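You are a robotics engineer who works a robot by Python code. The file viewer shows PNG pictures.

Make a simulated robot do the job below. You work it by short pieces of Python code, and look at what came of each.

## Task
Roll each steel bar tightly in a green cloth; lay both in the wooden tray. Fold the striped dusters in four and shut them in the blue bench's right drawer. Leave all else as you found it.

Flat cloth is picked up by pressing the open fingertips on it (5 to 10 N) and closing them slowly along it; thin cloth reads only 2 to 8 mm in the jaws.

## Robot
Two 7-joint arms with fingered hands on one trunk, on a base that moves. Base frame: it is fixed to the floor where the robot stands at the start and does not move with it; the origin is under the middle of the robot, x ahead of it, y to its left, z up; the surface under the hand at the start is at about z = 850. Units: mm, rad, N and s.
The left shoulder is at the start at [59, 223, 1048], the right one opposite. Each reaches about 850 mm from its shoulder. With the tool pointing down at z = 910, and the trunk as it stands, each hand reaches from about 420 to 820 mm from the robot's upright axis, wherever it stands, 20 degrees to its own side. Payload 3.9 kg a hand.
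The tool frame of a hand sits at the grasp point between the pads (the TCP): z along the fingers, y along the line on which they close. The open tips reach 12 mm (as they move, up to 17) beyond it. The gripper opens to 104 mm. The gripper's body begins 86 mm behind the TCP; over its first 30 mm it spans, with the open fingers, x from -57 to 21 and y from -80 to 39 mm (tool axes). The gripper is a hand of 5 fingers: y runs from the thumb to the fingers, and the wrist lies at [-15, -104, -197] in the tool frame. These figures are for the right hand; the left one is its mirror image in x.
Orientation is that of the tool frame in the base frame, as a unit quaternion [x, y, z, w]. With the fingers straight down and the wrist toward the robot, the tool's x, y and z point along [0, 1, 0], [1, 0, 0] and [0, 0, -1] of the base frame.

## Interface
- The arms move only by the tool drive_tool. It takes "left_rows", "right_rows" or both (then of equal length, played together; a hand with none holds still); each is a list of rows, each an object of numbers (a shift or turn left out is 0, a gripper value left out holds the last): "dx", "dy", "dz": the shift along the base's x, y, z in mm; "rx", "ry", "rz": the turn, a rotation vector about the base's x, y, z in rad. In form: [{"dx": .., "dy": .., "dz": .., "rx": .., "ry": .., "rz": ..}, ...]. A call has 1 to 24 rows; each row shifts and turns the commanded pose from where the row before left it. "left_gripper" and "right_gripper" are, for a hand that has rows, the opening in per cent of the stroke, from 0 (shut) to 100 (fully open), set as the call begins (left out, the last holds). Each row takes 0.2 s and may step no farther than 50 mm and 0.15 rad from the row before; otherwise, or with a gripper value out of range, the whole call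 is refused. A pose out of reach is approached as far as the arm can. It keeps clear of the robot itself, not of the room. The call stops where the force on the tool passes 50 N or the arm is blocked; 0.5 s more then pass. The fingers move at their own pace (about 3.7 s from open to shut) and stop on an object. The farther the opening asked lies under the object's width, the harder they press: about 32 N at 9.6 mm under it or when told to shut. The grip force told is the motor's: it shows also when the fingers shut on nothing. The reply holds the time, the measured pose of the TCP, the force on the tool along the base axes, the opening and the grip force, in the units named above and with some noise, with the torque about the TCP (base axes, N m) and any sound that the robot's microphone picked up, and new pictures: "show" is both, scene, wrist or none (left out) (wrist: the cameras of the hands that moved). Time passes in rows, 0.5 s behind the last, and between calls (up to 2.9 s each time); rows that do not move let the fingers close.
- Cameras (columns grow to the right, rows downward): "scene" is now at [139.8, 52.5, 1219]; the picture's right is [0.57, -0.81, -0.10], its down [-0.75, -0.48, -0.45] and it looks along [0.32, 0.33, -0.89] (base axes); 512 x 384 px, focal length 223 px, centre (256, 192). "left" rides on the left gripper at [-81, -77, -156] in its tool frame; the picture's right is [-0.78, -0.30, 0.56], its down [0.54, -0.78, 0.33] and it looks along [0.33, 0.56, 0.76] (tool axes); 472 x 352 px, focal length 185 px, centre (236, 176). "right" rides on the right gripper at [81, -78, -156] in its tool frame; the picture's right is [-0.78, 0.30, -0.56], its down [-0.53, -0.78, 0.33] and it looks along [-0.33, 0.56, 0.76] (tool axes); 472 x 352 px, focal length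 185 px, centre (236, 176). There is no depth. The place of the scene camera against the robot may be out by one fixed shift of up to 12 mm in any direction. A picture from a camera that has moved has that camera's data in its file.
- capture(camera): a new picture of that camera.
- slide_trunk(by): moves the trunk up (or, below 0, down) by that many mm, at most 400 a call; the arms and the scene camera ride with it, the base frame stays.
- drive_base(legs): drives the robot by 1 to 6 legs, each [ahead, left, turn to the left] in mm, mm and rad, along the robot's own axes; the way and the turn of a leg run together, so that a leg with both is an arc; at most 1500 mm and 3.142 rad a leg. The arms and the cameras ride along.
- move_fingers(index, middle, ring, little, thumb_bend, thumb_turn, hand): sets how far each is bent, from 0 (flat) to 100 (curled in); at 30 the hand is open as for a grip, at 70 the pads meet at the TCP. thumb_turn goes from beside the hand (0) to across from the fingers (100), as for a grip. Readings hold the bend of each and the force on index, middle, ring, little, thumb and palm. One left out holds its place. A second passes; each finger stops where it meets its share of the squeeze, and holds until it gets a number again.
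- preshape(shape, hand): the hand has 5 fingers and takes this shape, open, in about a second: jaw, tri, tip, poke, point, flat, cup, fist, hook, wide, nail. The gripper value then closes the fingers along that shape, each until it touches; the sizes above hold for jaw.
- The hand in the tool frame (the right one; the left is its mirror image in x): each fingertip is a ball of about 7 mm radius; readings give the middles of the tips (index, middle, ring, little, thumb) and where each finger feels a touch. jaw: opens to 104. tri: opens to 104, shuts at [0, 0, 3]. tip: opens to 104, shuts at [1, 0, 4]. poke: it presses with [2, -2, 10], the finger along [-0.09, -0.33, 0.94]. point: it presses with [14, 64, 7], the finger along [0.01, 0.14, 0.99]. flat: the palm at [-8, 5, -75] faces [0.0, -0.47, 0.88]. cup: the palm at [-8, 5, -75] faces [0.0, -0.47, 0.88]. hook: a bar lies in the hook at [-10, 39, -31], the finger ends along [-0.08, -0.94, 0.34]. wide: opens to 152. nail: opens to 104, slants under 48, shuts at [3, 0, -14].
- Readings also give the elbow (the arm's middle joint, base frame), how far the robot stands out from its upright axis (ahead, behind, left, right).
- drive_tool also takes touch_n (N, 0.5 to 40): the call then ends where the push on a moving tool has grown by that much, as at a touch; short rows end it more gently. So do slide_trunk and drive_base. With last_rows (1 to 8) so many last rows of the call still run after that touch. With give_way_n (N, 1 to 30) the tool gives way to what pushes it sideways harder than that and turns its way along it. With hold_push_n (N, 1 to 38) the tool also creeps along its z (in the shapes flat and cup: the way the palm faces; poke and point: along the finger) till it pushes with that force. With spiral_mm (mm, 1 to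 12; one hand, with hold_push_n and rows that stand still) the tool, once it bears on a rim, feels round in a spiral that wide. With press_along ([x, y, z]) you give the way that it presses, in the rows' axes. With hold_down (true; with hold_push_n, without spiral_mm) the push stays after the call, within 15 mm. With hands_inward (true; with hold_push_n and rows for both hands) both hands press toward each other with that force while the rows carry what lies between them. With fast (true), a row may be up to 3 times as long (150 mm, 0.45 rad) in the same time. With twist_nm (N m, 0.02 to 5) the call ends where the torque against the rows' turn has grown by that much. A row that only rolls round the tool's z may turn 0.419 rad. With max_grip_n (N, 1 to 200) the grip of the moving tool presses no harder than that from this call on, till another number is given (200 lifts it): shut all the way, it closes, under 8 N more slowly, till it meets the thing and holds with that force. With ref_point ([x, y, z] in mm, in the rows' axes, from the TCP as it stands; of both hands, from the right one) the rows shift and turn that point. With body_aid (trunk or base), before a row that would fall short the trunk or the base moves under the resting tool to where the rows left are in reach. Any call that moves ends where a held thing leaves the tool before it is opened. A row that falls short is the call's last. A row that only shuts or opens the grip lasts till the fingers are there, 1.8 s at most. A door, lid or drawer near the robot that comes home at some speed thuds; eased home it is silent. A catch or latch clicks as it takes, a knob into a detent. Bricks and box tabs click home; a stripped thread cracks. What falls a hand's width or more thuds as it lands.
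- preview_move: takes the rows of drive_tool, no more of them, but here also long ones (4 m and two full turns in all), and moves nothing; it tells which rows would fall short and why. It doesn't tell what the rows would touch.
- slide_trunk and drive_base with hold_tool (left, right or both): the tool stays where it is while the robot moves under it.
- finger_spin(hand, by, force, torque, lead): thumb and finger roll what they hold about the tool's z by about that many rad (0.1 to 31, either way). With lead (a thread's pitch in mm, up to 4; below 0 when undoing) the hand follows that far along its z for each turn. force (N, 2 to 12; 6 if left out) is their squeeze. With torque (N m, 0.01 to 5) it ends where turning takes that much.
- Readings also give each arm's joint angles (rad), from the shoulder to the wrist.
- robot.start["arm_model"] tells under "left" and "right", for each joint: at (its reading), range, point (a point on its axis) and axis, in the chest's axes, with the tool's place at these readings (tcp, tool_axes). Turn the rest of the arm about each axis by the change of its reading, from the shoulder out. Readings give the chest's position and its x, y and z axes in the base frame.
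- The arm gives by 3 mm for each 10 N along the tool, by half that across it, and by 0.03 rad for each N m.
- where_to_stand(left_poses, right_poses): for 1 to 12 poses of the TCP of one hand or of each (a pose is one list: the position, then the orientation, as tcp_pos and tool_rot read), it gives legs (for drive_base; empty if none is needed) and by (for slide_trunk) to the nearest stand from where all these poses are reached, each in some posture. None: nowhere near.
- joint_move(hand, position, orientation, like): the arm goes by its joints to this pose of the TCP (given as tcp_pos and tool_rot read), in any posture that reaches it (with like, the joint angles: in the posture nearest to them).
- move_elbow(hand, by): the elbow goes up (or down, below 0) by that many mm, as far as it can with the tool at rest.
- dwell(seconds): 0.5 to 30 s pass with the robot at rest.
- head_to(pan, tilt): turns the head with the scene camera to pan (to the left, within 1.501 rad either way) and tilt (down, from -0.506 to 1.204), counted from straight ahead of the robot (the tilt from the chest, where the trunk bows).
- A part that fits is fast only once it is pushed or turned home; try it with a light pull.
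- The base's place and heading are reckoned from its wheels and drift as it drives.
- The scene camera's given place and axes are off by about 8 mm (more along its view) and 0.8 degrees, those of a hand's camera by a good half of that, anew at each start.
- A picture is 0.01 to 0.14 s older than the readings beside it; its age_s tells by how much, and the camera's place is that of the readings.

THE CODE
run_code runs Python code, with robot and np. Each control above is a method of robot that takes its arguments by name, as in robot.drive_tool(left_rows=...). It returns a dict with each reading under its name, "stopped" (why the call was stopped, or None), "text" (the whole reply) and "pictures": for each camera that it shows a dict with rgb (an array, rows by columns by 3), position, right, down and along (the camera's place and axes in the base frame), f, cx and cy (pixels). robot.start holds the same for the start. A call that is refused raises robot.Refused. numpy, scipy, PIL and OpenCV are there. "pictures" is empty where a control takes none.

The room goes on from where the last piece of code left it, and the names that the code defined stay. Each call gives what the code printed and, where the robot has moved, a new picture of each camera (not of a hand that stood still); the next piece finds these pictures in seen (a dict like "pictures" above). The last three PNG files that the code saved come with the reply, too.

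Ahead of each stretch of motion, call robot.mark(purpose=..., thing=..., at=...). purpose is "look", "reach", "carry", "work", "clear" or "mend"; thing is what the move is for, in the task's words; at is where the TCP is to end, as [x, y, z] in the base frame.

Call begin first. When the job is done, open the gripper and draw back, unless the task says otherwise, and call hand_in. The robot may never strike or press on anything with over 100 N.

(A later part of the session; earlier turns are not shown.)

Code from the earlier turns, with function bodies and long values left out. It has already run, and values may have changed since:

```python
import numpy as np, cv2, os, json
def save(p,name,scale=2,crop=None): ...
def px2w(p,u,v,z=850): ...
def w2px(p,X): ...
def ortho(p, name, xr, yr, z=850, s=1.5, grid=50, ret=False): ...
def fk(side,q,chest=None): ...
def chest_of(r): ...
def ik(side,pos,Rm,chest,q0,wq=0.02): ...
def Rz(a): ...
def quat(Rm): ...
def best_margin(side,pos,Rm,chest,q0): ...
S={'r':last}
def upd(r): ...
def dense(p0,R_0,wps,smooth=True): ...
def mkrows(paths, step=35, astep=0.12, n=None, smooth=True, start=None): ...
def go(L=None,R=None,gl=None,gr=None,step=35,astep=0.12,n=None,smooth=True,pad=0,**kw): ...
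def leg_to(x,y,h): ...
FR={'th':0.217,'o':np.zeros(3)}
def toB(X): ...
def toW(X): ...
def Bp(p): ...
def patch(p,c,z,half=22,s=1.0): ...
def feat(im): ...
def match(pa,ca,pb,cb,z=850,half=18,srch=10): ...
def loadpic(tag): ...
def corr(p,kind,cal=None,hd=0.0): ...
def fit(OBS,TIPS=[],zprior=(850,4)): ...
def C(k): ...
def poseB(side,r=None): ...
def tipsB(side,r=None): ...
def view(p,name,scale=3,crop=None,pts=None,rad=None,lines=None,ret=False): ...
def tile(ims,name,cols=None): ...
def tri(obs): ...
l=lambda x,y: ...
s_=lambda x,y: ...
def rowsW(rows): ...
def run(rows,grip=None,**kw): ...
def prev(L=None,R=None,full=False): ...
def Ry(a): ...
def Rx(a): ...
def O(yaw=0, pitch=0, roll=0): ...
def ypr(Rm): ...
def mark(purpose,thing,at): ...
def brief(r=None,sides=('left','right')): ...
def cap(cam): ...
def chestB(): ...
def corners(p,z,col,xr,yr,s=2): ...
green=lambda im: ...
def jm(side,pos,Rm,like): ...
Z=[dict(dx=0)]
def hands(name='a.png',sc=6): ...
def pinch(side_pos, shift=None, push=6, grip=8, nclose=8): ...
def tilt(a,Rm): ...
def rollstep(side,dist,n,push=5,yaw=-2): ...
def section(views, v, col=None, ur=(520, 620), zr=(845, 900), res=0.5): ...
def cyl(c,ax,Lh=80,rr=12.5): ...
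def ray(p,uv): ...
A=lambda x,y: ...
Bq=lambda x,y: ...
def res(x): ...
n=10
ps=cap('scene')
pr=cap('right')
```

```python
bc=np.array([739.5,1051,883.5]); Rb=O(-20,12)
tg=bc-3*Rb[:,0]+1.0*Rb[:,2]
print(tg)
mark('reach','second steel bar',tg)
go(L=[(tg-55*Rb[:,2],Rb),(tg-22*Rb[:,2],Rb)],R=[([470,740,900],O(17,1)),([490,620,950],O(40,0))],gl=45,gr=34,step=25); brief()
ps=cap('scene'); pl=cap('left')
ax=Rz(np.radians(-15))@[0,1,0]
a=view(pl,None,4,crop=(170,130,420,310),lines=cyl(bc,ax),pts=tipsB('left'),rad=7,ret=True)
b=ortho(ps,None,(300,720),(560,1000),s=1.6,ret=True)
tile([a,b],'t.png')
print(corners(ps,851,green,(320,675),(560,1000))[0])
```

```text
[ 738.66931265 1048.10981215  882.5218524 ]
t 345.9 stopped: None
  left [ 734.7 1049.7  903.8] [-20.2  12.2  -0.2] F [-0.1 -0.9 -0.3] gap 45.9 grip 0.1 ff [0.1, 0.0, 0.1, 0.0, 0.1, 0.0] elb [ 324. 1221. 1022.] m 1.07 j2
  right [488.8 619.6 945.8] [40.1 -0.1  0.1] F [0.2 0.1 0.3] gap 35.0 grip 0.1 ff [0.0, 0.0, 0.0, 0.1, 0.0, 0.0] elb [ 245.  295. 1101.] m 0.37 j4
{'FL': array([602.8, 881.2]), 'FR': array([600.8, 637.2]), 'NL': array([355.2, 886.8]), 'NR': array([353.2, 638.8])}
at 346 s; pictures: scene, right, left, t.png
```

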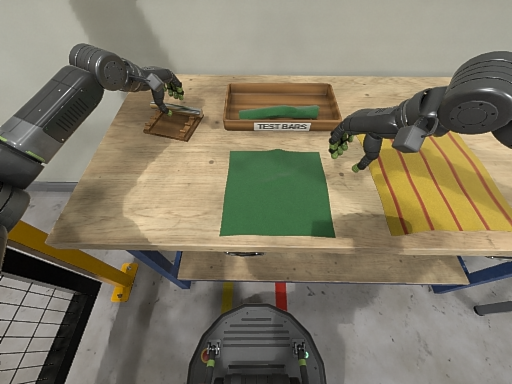

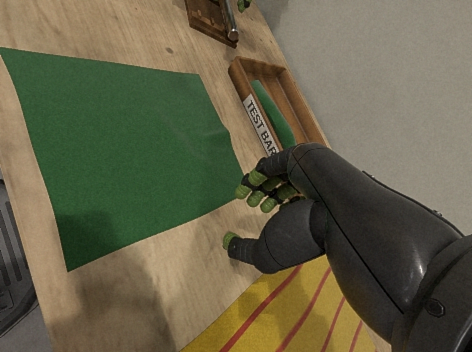

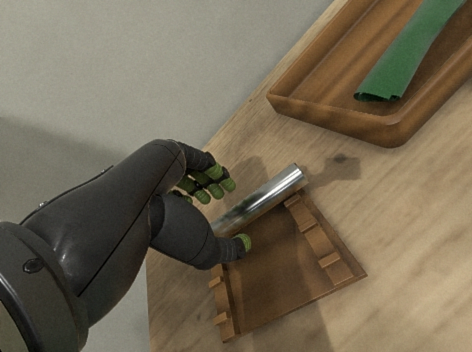

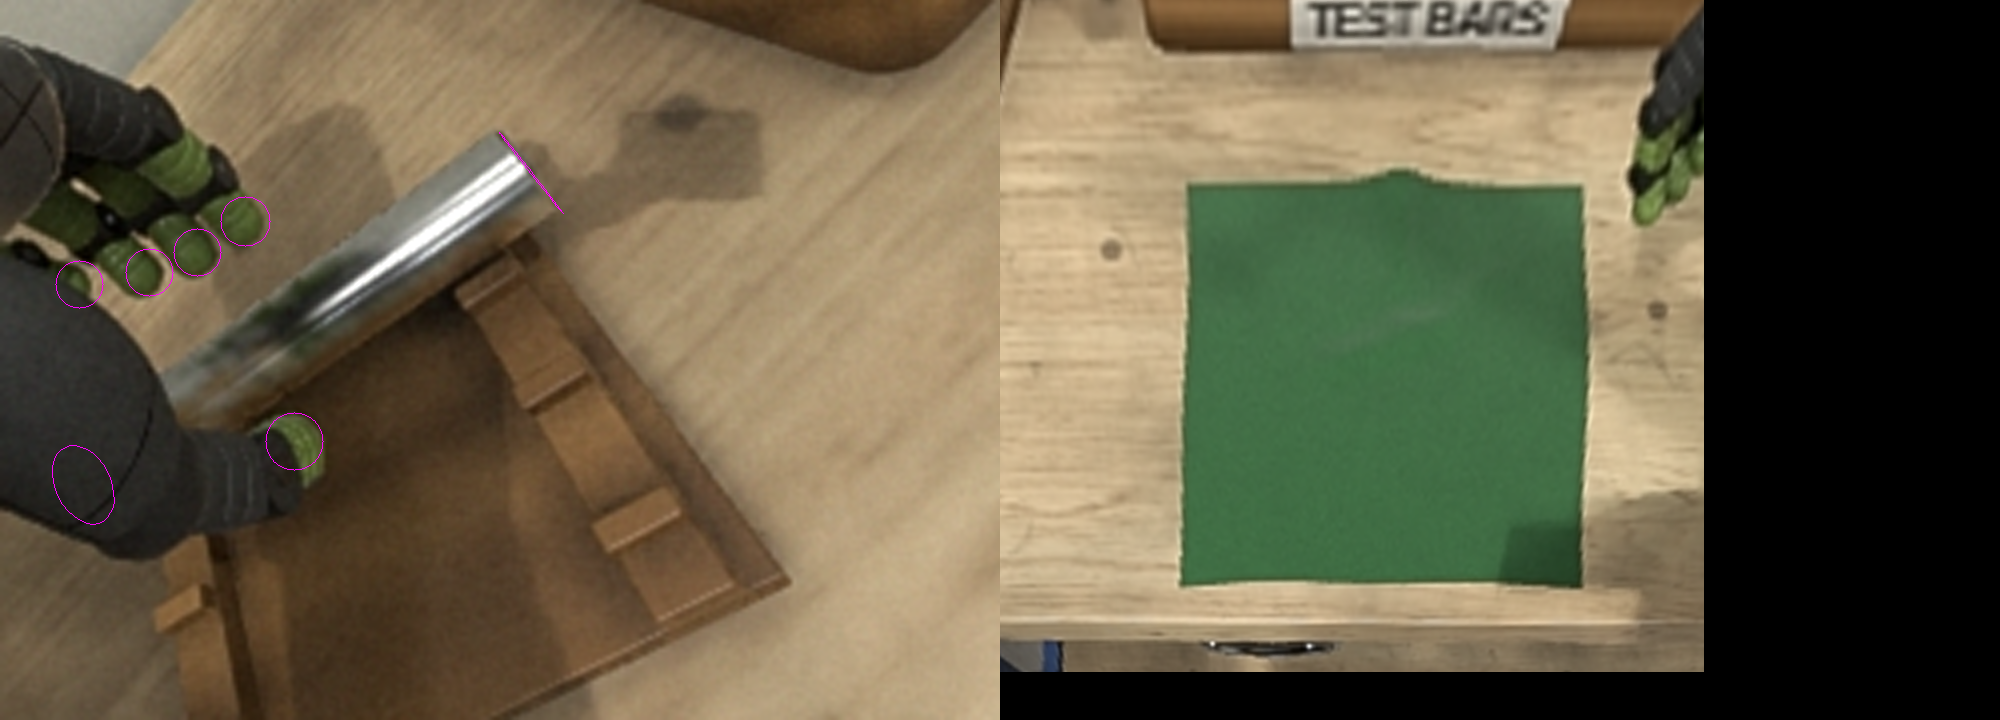

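```python
tg=bc-3*Rb[:,0]-1.0*Rb[:,2]
go(L=[(tg,Rb)],step=10,pad=2); brief(sides=['left'])
r0=dict(S['r'])
run({'left':Z*8},{'left':0},max_grip_n=14); brief(sides=['left']); print(S['r']['left_fingertips'])
mark('carry','second steel bar',[427,762,864])
run({'left':[dict(dz=3)]*2+[dict(dz=8)]*4+Z*2}); brief(sides=['left']); print(S['r']['left_fingertips'])
F=(np.array(S['r']['left_wrist_force'])-r0['left_wrist_force'])@Rz(FR['th']); T=(np.array(S['r']['left_torque'])-r0['left_torque'])@Rz(FR['th'])
print('F',F,'T',T,'dv',T[0]/F[2]*1000,'du',-T[1]/F[2]*1000)
ps=cap('scene'); pl=cap('left')
a=view(pl,None,4,crop=(170,130,420,310),ret=True); b=view(ps,None,8,crop=(120,70,230,150),ret=True)
tile([a,b],'t.png')
```

```text
t 346.9 stopped: None
  left [ 738.  1048.2  884.8] [-19.8  11.9   0.3] F [-0.4 -0.7 -0.2] gap 45.9 grip 0.1 ff [0.1, 0.0, 0.2, 0.1, 0.0, 0.0] elb [ 325. 1215. 1015.] m 1.05 j2
t 349.9 stopped: None
  left [ 738.3 1048.3  884.5] [-19.8  11.9   0.4] F [ 0.9 -1.2 -0.4] gap 19.7 grip 14.2 ff [6.3, 4.9, 2.6, 0.0, 13.0, 0.0] elb [ 325. 1215. 1015.] m 1.05 j2
[[-4.4, 18.2, 4.3], [11.3, 17.1, 3.1], [28.1, 16.1, 0.5], [42.7, 13.6, -12.0], [-0.6, -17.2, 3.1]]
t 351.8 stopped: None
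  left [ 738.  1048.5  922.9] [-19.8  11.6   0.3] F [-0.1 -0.9 -6.6] gap 17.3 grip 13.9 ff [5.9, 3.8, 1.5, 0.1, 12.7, 0.1] elb [ 330. 1218. 1034.] m 1.05 j6
[[-6.0, 16.5, 3.7], [10.6, 16.2, 4.0], [28.2, 14.6, -0.1], [42.7, 13.6, -12.0], [-1.3, -17.3, 3.4]]
F [ 0.27143423 -0.16224506 -6.4       ] T [-0.01522494  0.02383697  0.        ] dv 2.3788962268460643 du 3.724527183670106
at 352 s; pictures: scene, left, t.png
```

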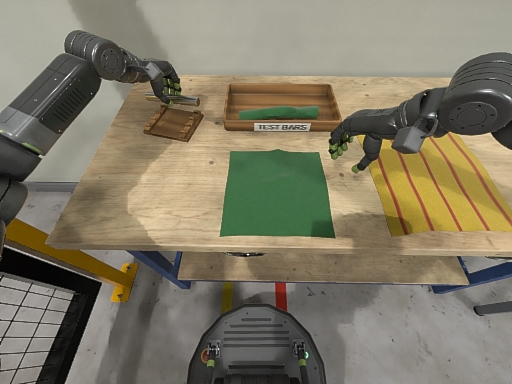

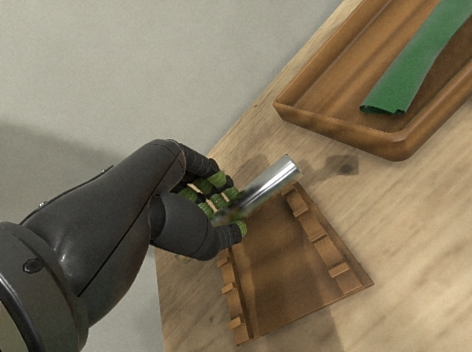

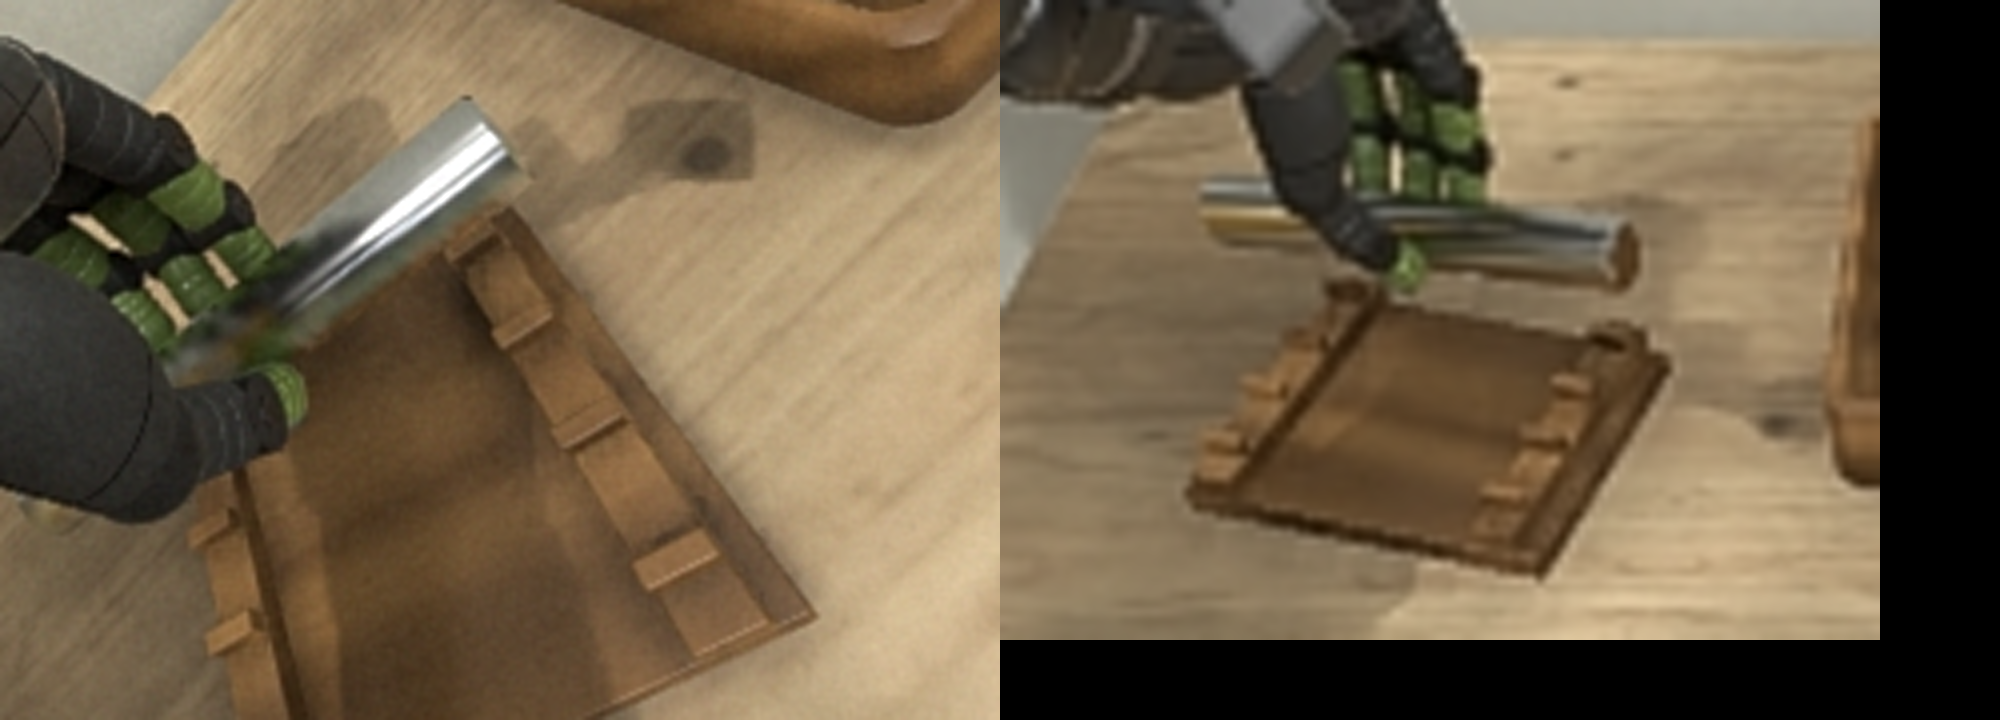

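```python
w=toW([-78,792,0]); lg=leg_to(w[0],w[1],0.225); print(lg)
upd(robot.drive_base(legs=[lg])); brief(); print(toB([*S['r']['robot x, y, heading'][:2],0]),S['r']['robot x, y, heading'])
go(L=[([520,900,915],O(-12,6)),([430,762,885],O(-6,2))],step=30); brief(sides=['left']); print(S['r']['left_fingertips'])
ps=cap('scene'); pl=cap('left'); pr=cap('right')
p,Rm=poseB('left',S['r'])
bc=p+3*Rm[:,0]; ax=Rz(np.radians(0))@[0,1,0]
a=view(pl,None,4,crop=(170,130,420,310),lines=cyl(bc,ax),ret=True); b=view(ps,None,6,crop=(190,110,350,230),lines=cyl(bc,ax),ret=True); c=view(pr,None,2,lines=cyl(bc,ax),ret=True)
d=ortho(ps,None,(300,720),(560,1000),s=1.6,ret=True)
tile([a,b,c,d],'t.png',2)
print(corners(ps,851,green,(320,675),(560,1000))[0])
```

```text
[-119.89926071511144, -9.908507803081148, -0.014999999999999986]
t 353.7 stopped: None
  left [ 622.3 1027.9  922. ] [-20.6  11.6   0.3] F [-0.3 -0.4 -7. ] gap 17.3 grip 14.3 ff [6.0, 3.8, 1.7, 0.1, 12.6, 0.0] elb [ 216. 1202. 1034.] m 1.05 j6
  right [367.5 602.8 945.8] [39.3 -0.1  0.1] F [0.2 0.3 0.4] gap 35.0 grip 0.0 ff [0.0, 0.0, 0.1, 0.0, 0.0, 0.0] elb [ 118.  281. 1102.] m 0.37 j4
[-79.21947215 790.69971875   0.        ] [-247.6, 755.1, 0.226]
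t 356.8 stopped: None
  left [429.1 761.9 885.7] [-6.   1.8  0.1] F [-0.3 -1.  -6.6] gap 16.7 grip 14.5 ff [5.6, 4.5, 2.4, 0.0, 12.5, 0.0] elb [ 260. 1075.  997.] m 0.35 j6
[[-6.2, 17.5, 4.2], [10.6, 16.2, 4.0], [26.3, 14.3, 0.5], [42.7, 13.6, -12.0], [0.2, -17.6, 2.7]]
{'FL': array([467.8, 885.8]), 'FR': array([547.2, 634.8]), 'NL': array([355.2, 885.8]), 'NR': array([353.8, 638.8])}
at 357 s; pictures: scene, right, left, t.png
```

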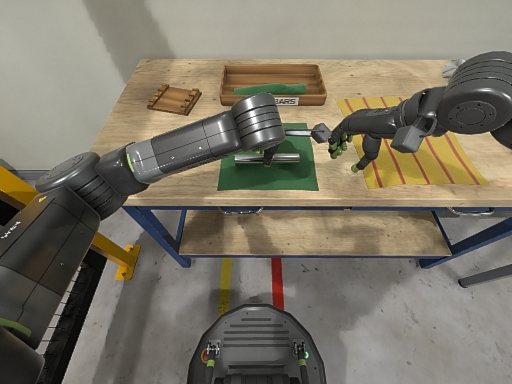

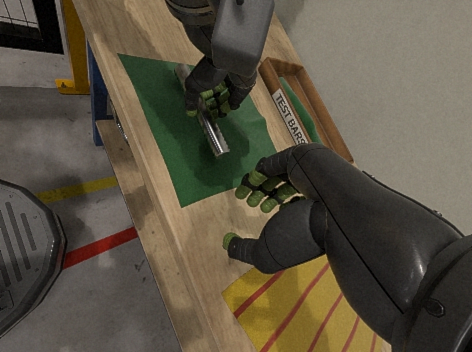

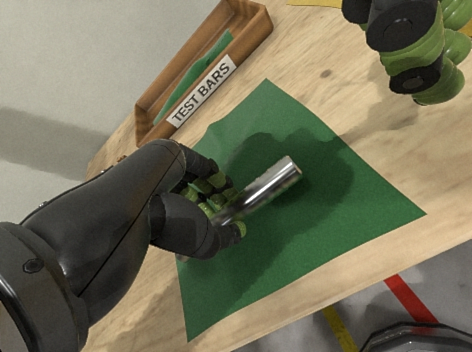

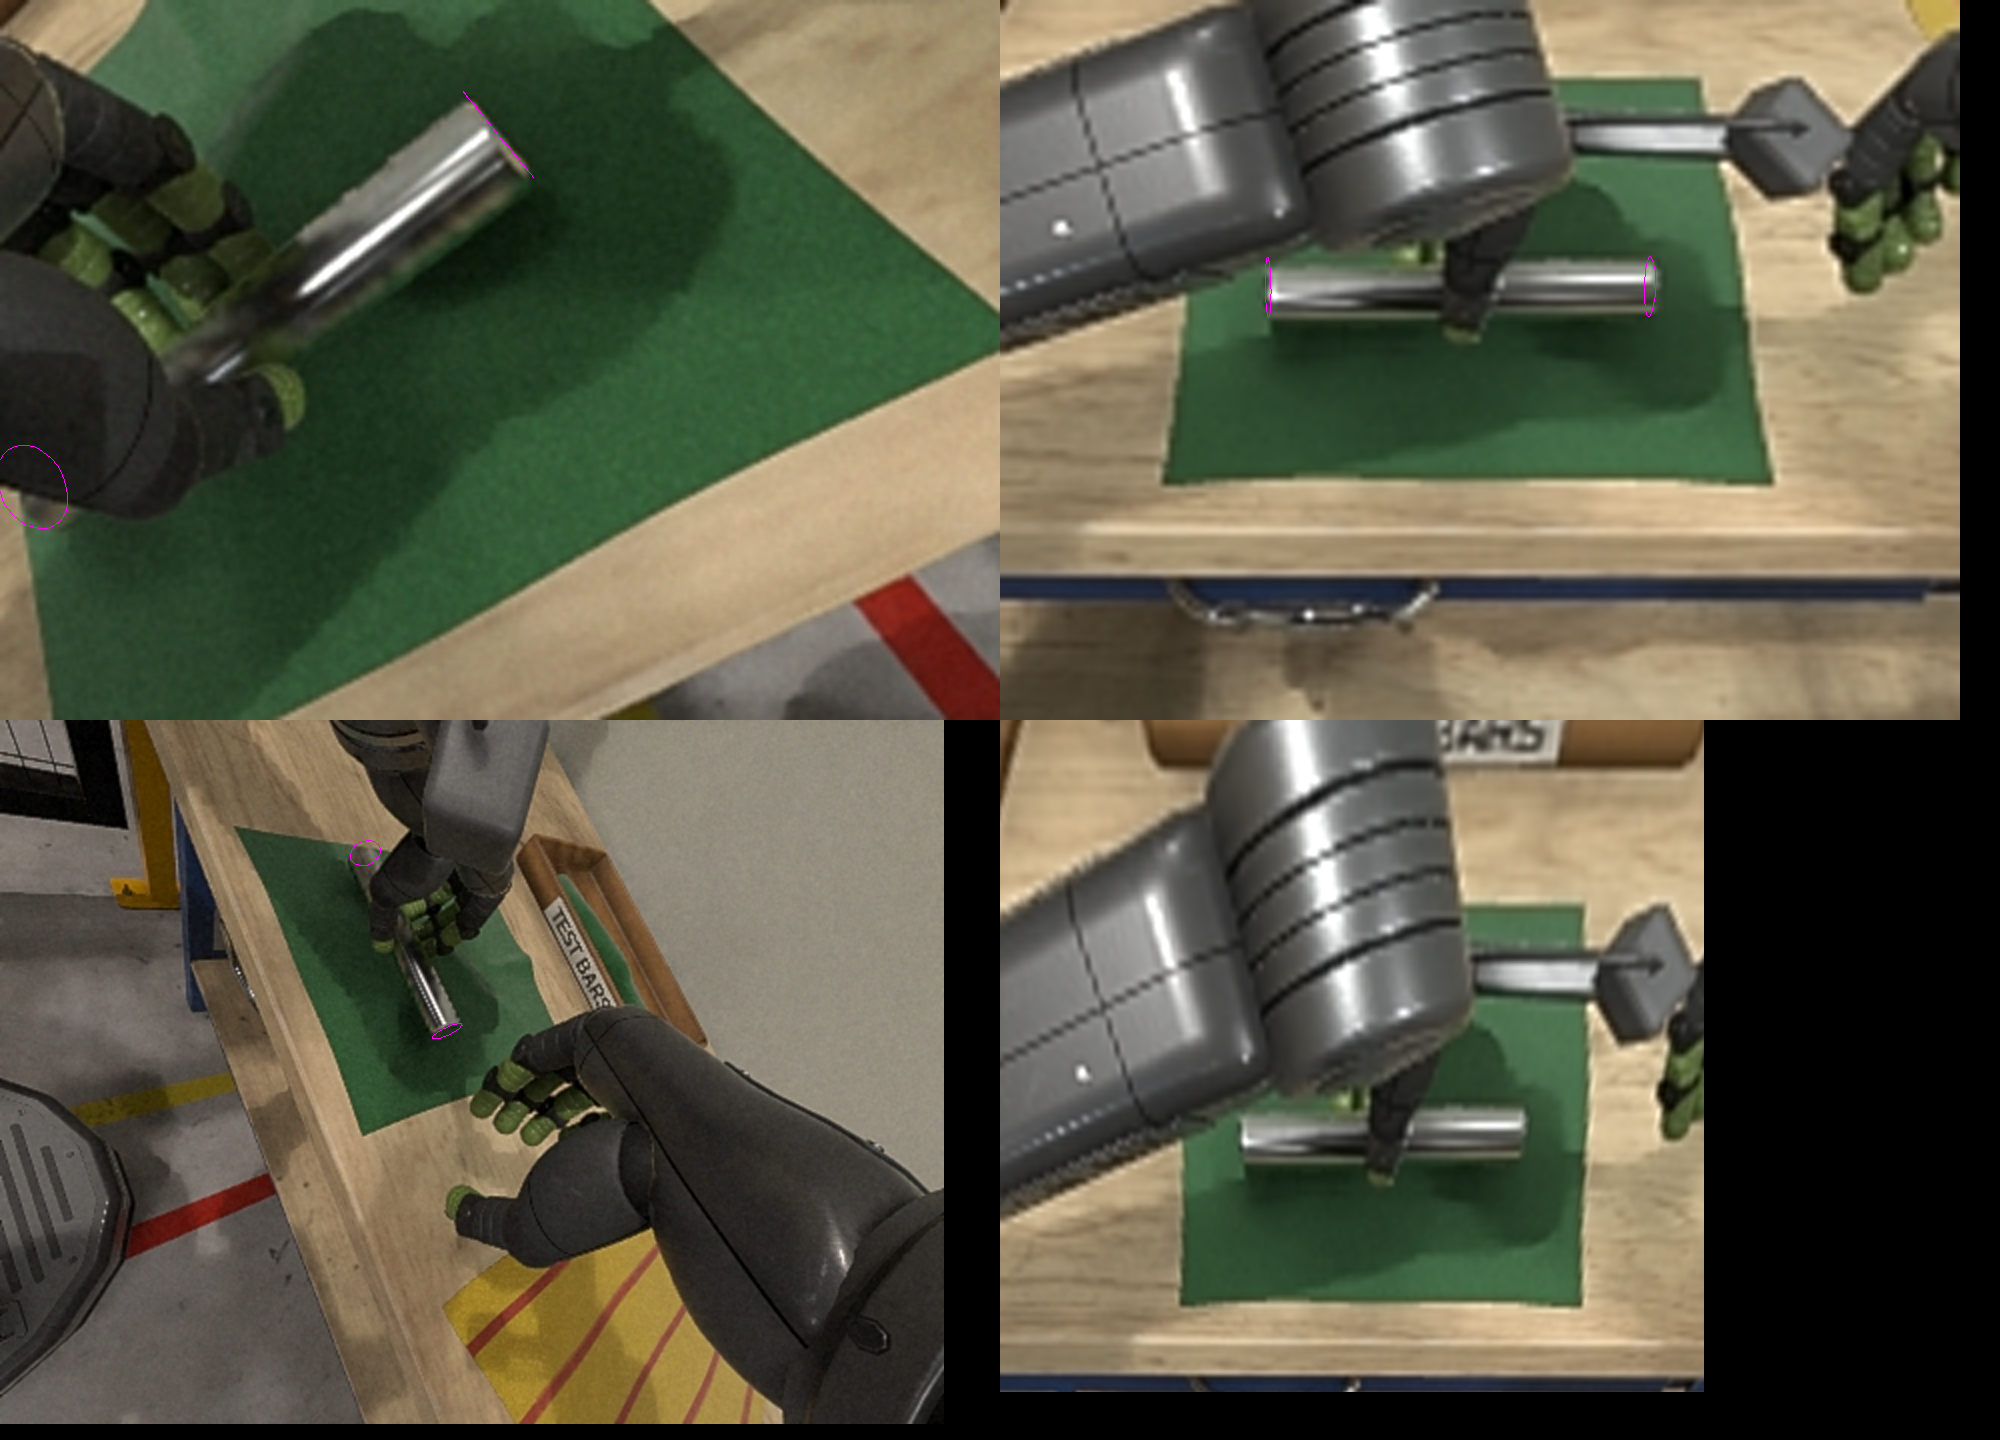

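```python
go(L=[([427,759,870],O(-6.6,1))],step=8)
go(L=[([427,759,862],O(-6.6,1))],step=2,touch_n=5,pad=0); brief(sides=['left'])
run({'left':Z*2}); brief(sides=['left'])
```

```text
t 359.4 stopped: stopped in row 5 (left hand): the force on the tool changed by as much as was asked; the commanded pose now lies on the row's line, as far along as the tool got
  left [427.  758.8 866.8] [-6.6  1.1  0. ] F [-0.1 -0.6 -3.8] gap 17.7 grip 14.0 ff [6.4, 5.1, 2.2, 0.0, 13.3, 0.1] elb [ 256. 1074.  987.] m 0.38 j6
  >> stopped in row 5 (left hand): the force on the tool changed by as much as was asked; the commanded pose now lies on the row's line, as far along as the tool got
t 360.0 stopped: None
  left [426.9 758.9 866.8] [-6.6  1.2  0. ] F [-0.2 -0.1 -4.1] gap 17.7 grip 14.3 ff [6.6, 5.1, 1.6, 0.0, 13.2, 0.0] elb [ 256. 1074.  987.] m 0.38 j6
at 360 s; pictures: scene, left
```

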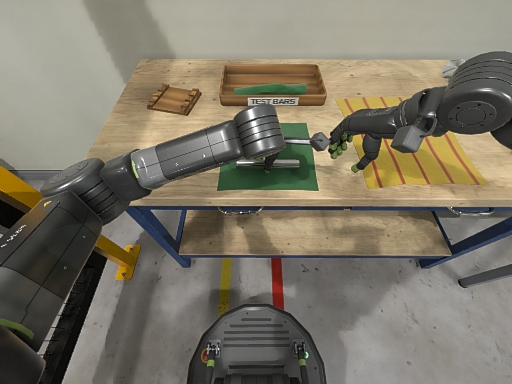

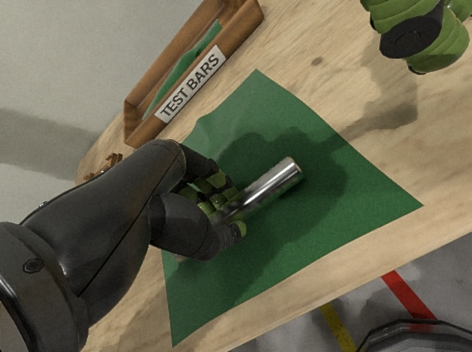

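```python
run({'left':[dict(dz=-1.2)]*2+Z}); brief(sides=['left'])
mark('clear','second steel bar',[425,790,915])
run({'left':Z*4},{'left':38})
go(L=[([427,762,895],O(-8,1)),([400,830,925],O(-45,0))],step=30)
mark('reach','second green cloth',[365,841,866])
upd(robot.preshape(shape='tri',hand='left')); upd(robot.preshape(shape='tri',hand='right'))
go(L=[([372,846,900],O(-85,0)),([365,841,872],O(-90,0))],R=[([370,670,905],O(85,0)),([365,684,872],O(90,0))],gl=34,gr=34,step=25,pad=2); brief()
ps=cap('scene'); pl=cap('left'); pr=cap('right')
tile([ortho(p,None,(320,520),(600,920),z=851,s=3,ret=True) for p in (pl,pr,ps)],'t.png',1)
print(tipsB('left').round(1)[[0,1,4]],tipsB('right').round(1)[[0,1,4]])
```

```text
t 360.7 stopped: None
  left [426.9 758.8 866.4] [-6.6  1.3 -0.1] F [-0.5  0.  -1.6] gap 18.0 grip 13.9 ff [6.7, 5.2, 1.7, 0.1, 13.6, 0.0] elb [ 256. 1074.  986.] m 0.38 j6
t 370.8 stopped: None
  left [364.9 841.9 871.7] [-89.9  -0.1  -0.1] F [ 0.1 -0.3 -0.1] gap 36.0 grip 0.1 ff [0.1, 0.1, 0.0, 0.0, 0.0, 0.0] elb [ 210. 1186.  990.] m 0.70 j6
  right [364.7 684.7 872. ] [90.2  0.   0.1] F [ 0.7 -0.1  0.2] gap 36.7 grip 0.0 ff [0.0, 0.0, 0.0, 0.0, 0.0, 0.0] elb [ 191.  343. 1054.] m 0.71 j4
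[[356.6 818.3 867.5]
 [373.9 817.1 867.7]
 [365.3 866.6 869.1]] [[355.6 709.5 868.3]
 [373.9 710.  868.1]
 [364.2 659.2 868.7]]
at 371 s; pictures: scene, right, left, t.png
```

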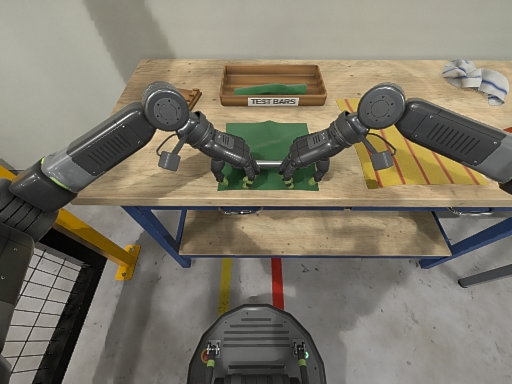

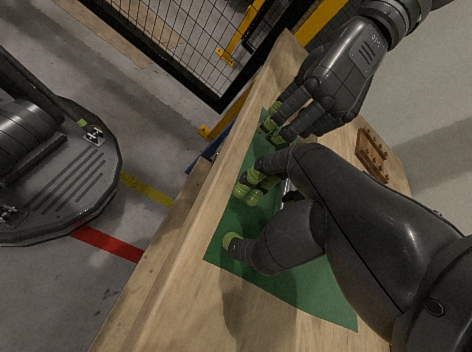

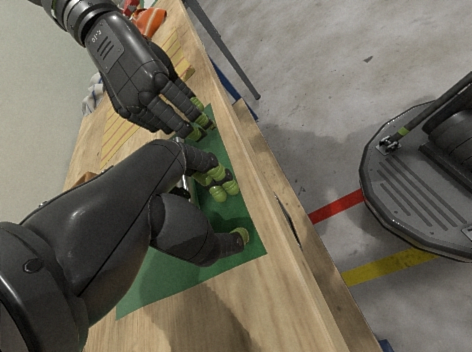

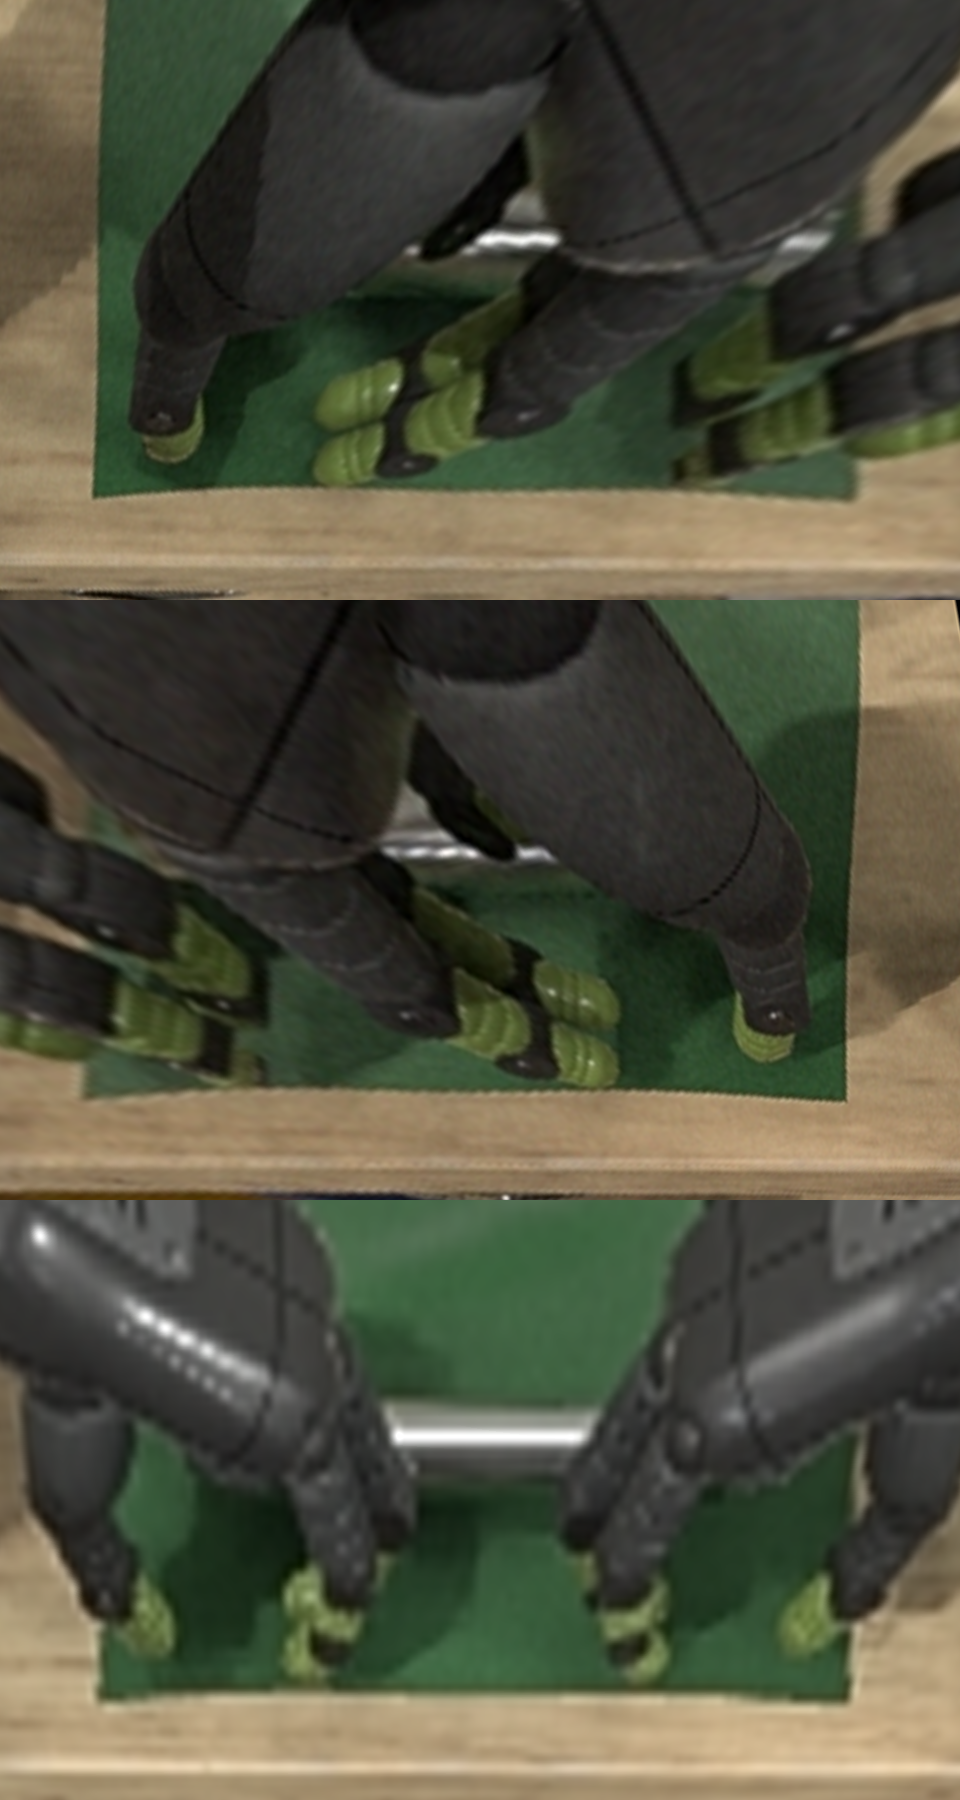

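```python
go(L=[([367.5,842,864],O(-90,0.5))],R=[([367.5,683,864],O(90,0.5))],step=8)
mark('work','second green cloth',[455,762,868])
pinch({'left':(0,-14),'right':(0,14)},push=6.5,grip=25)
pL=poseB('left',S['r'])[0]; pR=poseB('right',S['r'])[0]
go(L=[(pL+[5,0,12],None),(pL+[14,0,24],None)],R=[(pR+[5,0,12],None),(pR+[14,0,24],None)],step=10); brief()
ps=cap('scene'); pl=cap('left'); pr=cap('right')
tile([view(pl,None,4,crop=(130,100,330,330),ret=True),view(pr,None,4,crop=(142,100,342,330),ret=True),view(ps,None,6,crop=(200,110,340,210),ret=True)],'t.png',3)
```

```text
t 375.8 stopped: None
  left [367.9 827.2 862.3] [-89.9   0.4  -0.2] F [0.9 0.1 4.1] gap 0.0 grip 25.4 ff [0.0, 0.1, 0.1, 0.0, 3.4, 0.1] elb [ 215. 1174.  984.] m 0.72 j6
  right [368.3 697.  861.2] [89.6  0.7 -0.3] F [-0.2  0.5  7.3] gap 5.1 grip 25.4 ff [0.8, 0.0, 0.0, 0.0, 0.1, 0.0] elb [ 196.  350. 1046.] m 0.72 j4
  tips left [[-8.2, 2.3, 4.3], [7.4, 2.5, 4.8], [25.3, -6.6, -58.1], [35.7, -7.5, -64.2], [-0.1, -7.1, 3.5]]
  tips right [[8.5, 9.9, 4.0], [-12.7, 1.7, -0.3], [-25.1, -3.9, -65.1], [-36.8, -5.9, -69.9], [2.1, 0.4, -1.1]]
t 377.2 stopped: None
  left [381.4 827.5 883.9] [-89.9   0.6  -0.2] F [ 0.  -0.4 -0.7] gap 0.0 grip 24.7 ff [0.0, 0.0, 0.1, 0.0, 0.0, 0.0] elb [ 224. 1168.  995.] m 0.68 j6
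  right [381.8 696.6 882. ] [89.6  0.5 -0.3] F [ 0.9  0.6 -0.2] gap 1.0 grip 24.6 ff [0.0, 0.0, 0.0, 0.0, 0.1, 0.1] elb [ 203.  356. 1055.] m 0.76 j4
at 378 s; pictures: scene, right, left
```

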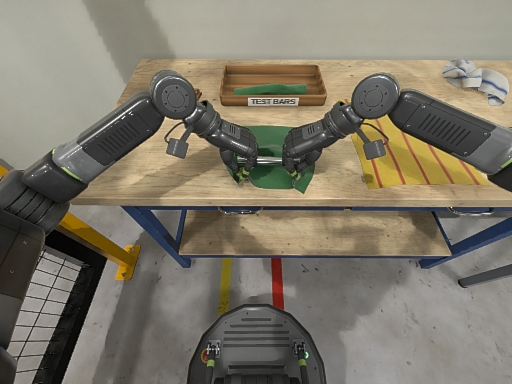

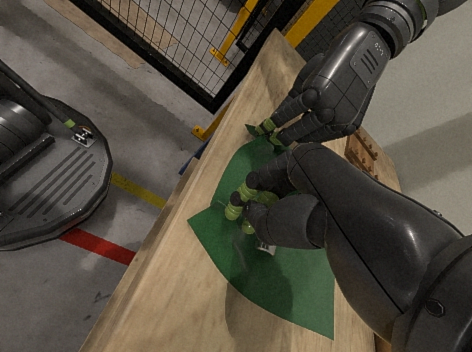

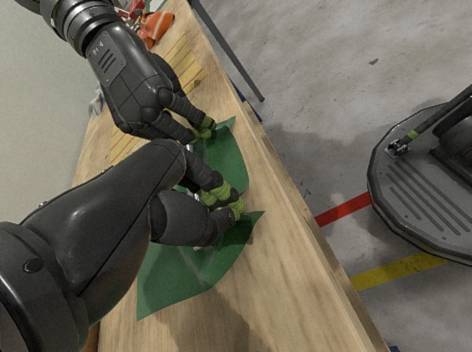

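```python
tile([view(pl,None,4,crop=(130,100,330,330),ret=True),view(pr,None,4,crop=(142,100,342,330),ret=True),view(ps,None,6,crop=(200,110,340,210),ret=True)],'t2.png',2)
print(S['r']['left_fingertips'],S['r']['right_fingertips'])
```

```text
[[-7.8, 2.6, 3.5], [9.8, -1.8, 1.6], [24.9, -3.7, -64.8], [37.1, -4.8, -70.1], [0.3, -1.3, 1.0]] [[12.6, 10.2, 4.6], [-10.0, -2.6, -0.2], [-25.1, -3.9, -65.1], [-36.8, -5.9, -69.9], [4.0, 1.5, -1.8]]
at 378 s; pictures: t2.png
```

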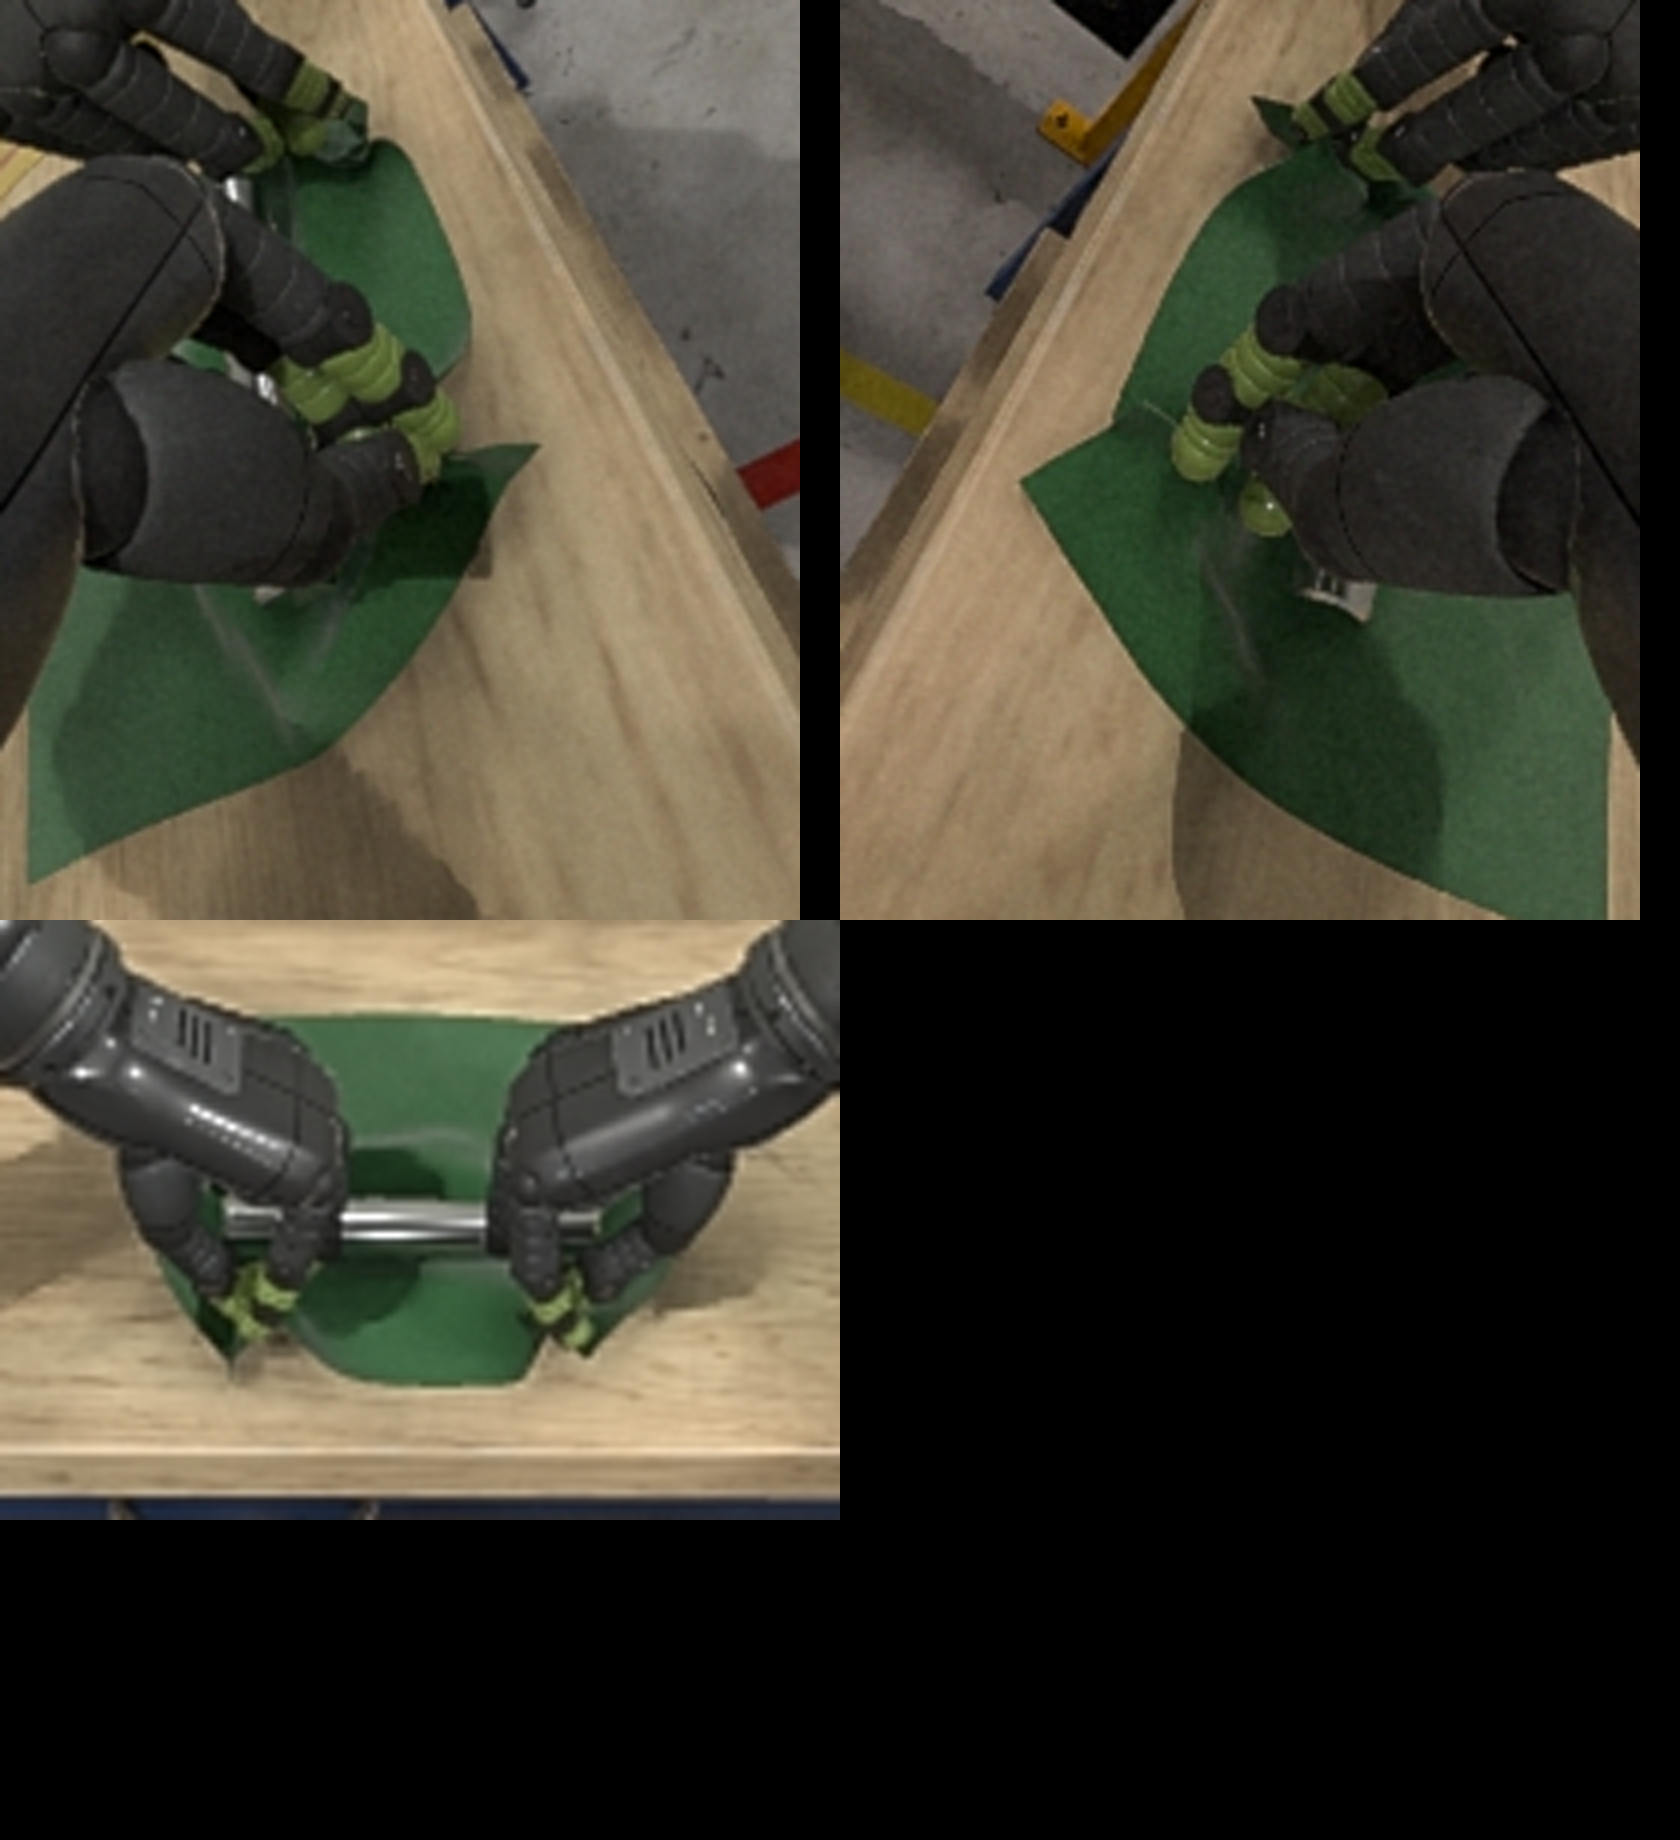

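```python
def two(us,zs,vl,vr,**k):
    return go(L=[([u,vl,z],None) for u,z in zip(us,zs)],R=[([u,vr,z],None) for u,z in zip(us,zs)],**k)
two([398,425,448],[899,904,897],831,693,step=9); brief()
ps=cap('scene'); pl=cap('left'); pr=cap('right')
tile([view(pl,None,4,crop=(130,100,330,330),ret=True),view(pr,None,4,crop=(142,100,342,330),ret=True),view(ps,None,6,crop=(200,100,340,200),ret=True)],'t3.png',2)
```

```text
t 378.6 stopped: stopped in row 1 (right hand): the held thing left the tool; the commanded pose is now the measured one
  left [385.9 827.9 888.9] [-90.    0.5  -0. ] F [ 0.2 -0.5  0. ] gap 0.0 grip 24.9 ff [0.0, 0.0, 0.0, 0.0, 0.0, 0.1] elb [ 226. 1167.  998.] m 0.67 j6
  right [386.  695.1 887.9] [89.6  0.5 -0.3] F [0.4 0.1 0.4] gap 0.0 grip 12.9 ff [0.0, 0.0, 0.0, 0.0, 0.0, 0.0] elb [ 205.  356. 1057.] m 0.78 j4
  >> stopped in row 1 (right hand): the held thing left the tool; the commanded pose is now the measured one
at 379 s; pictures: scene, right, left, t3.png
```

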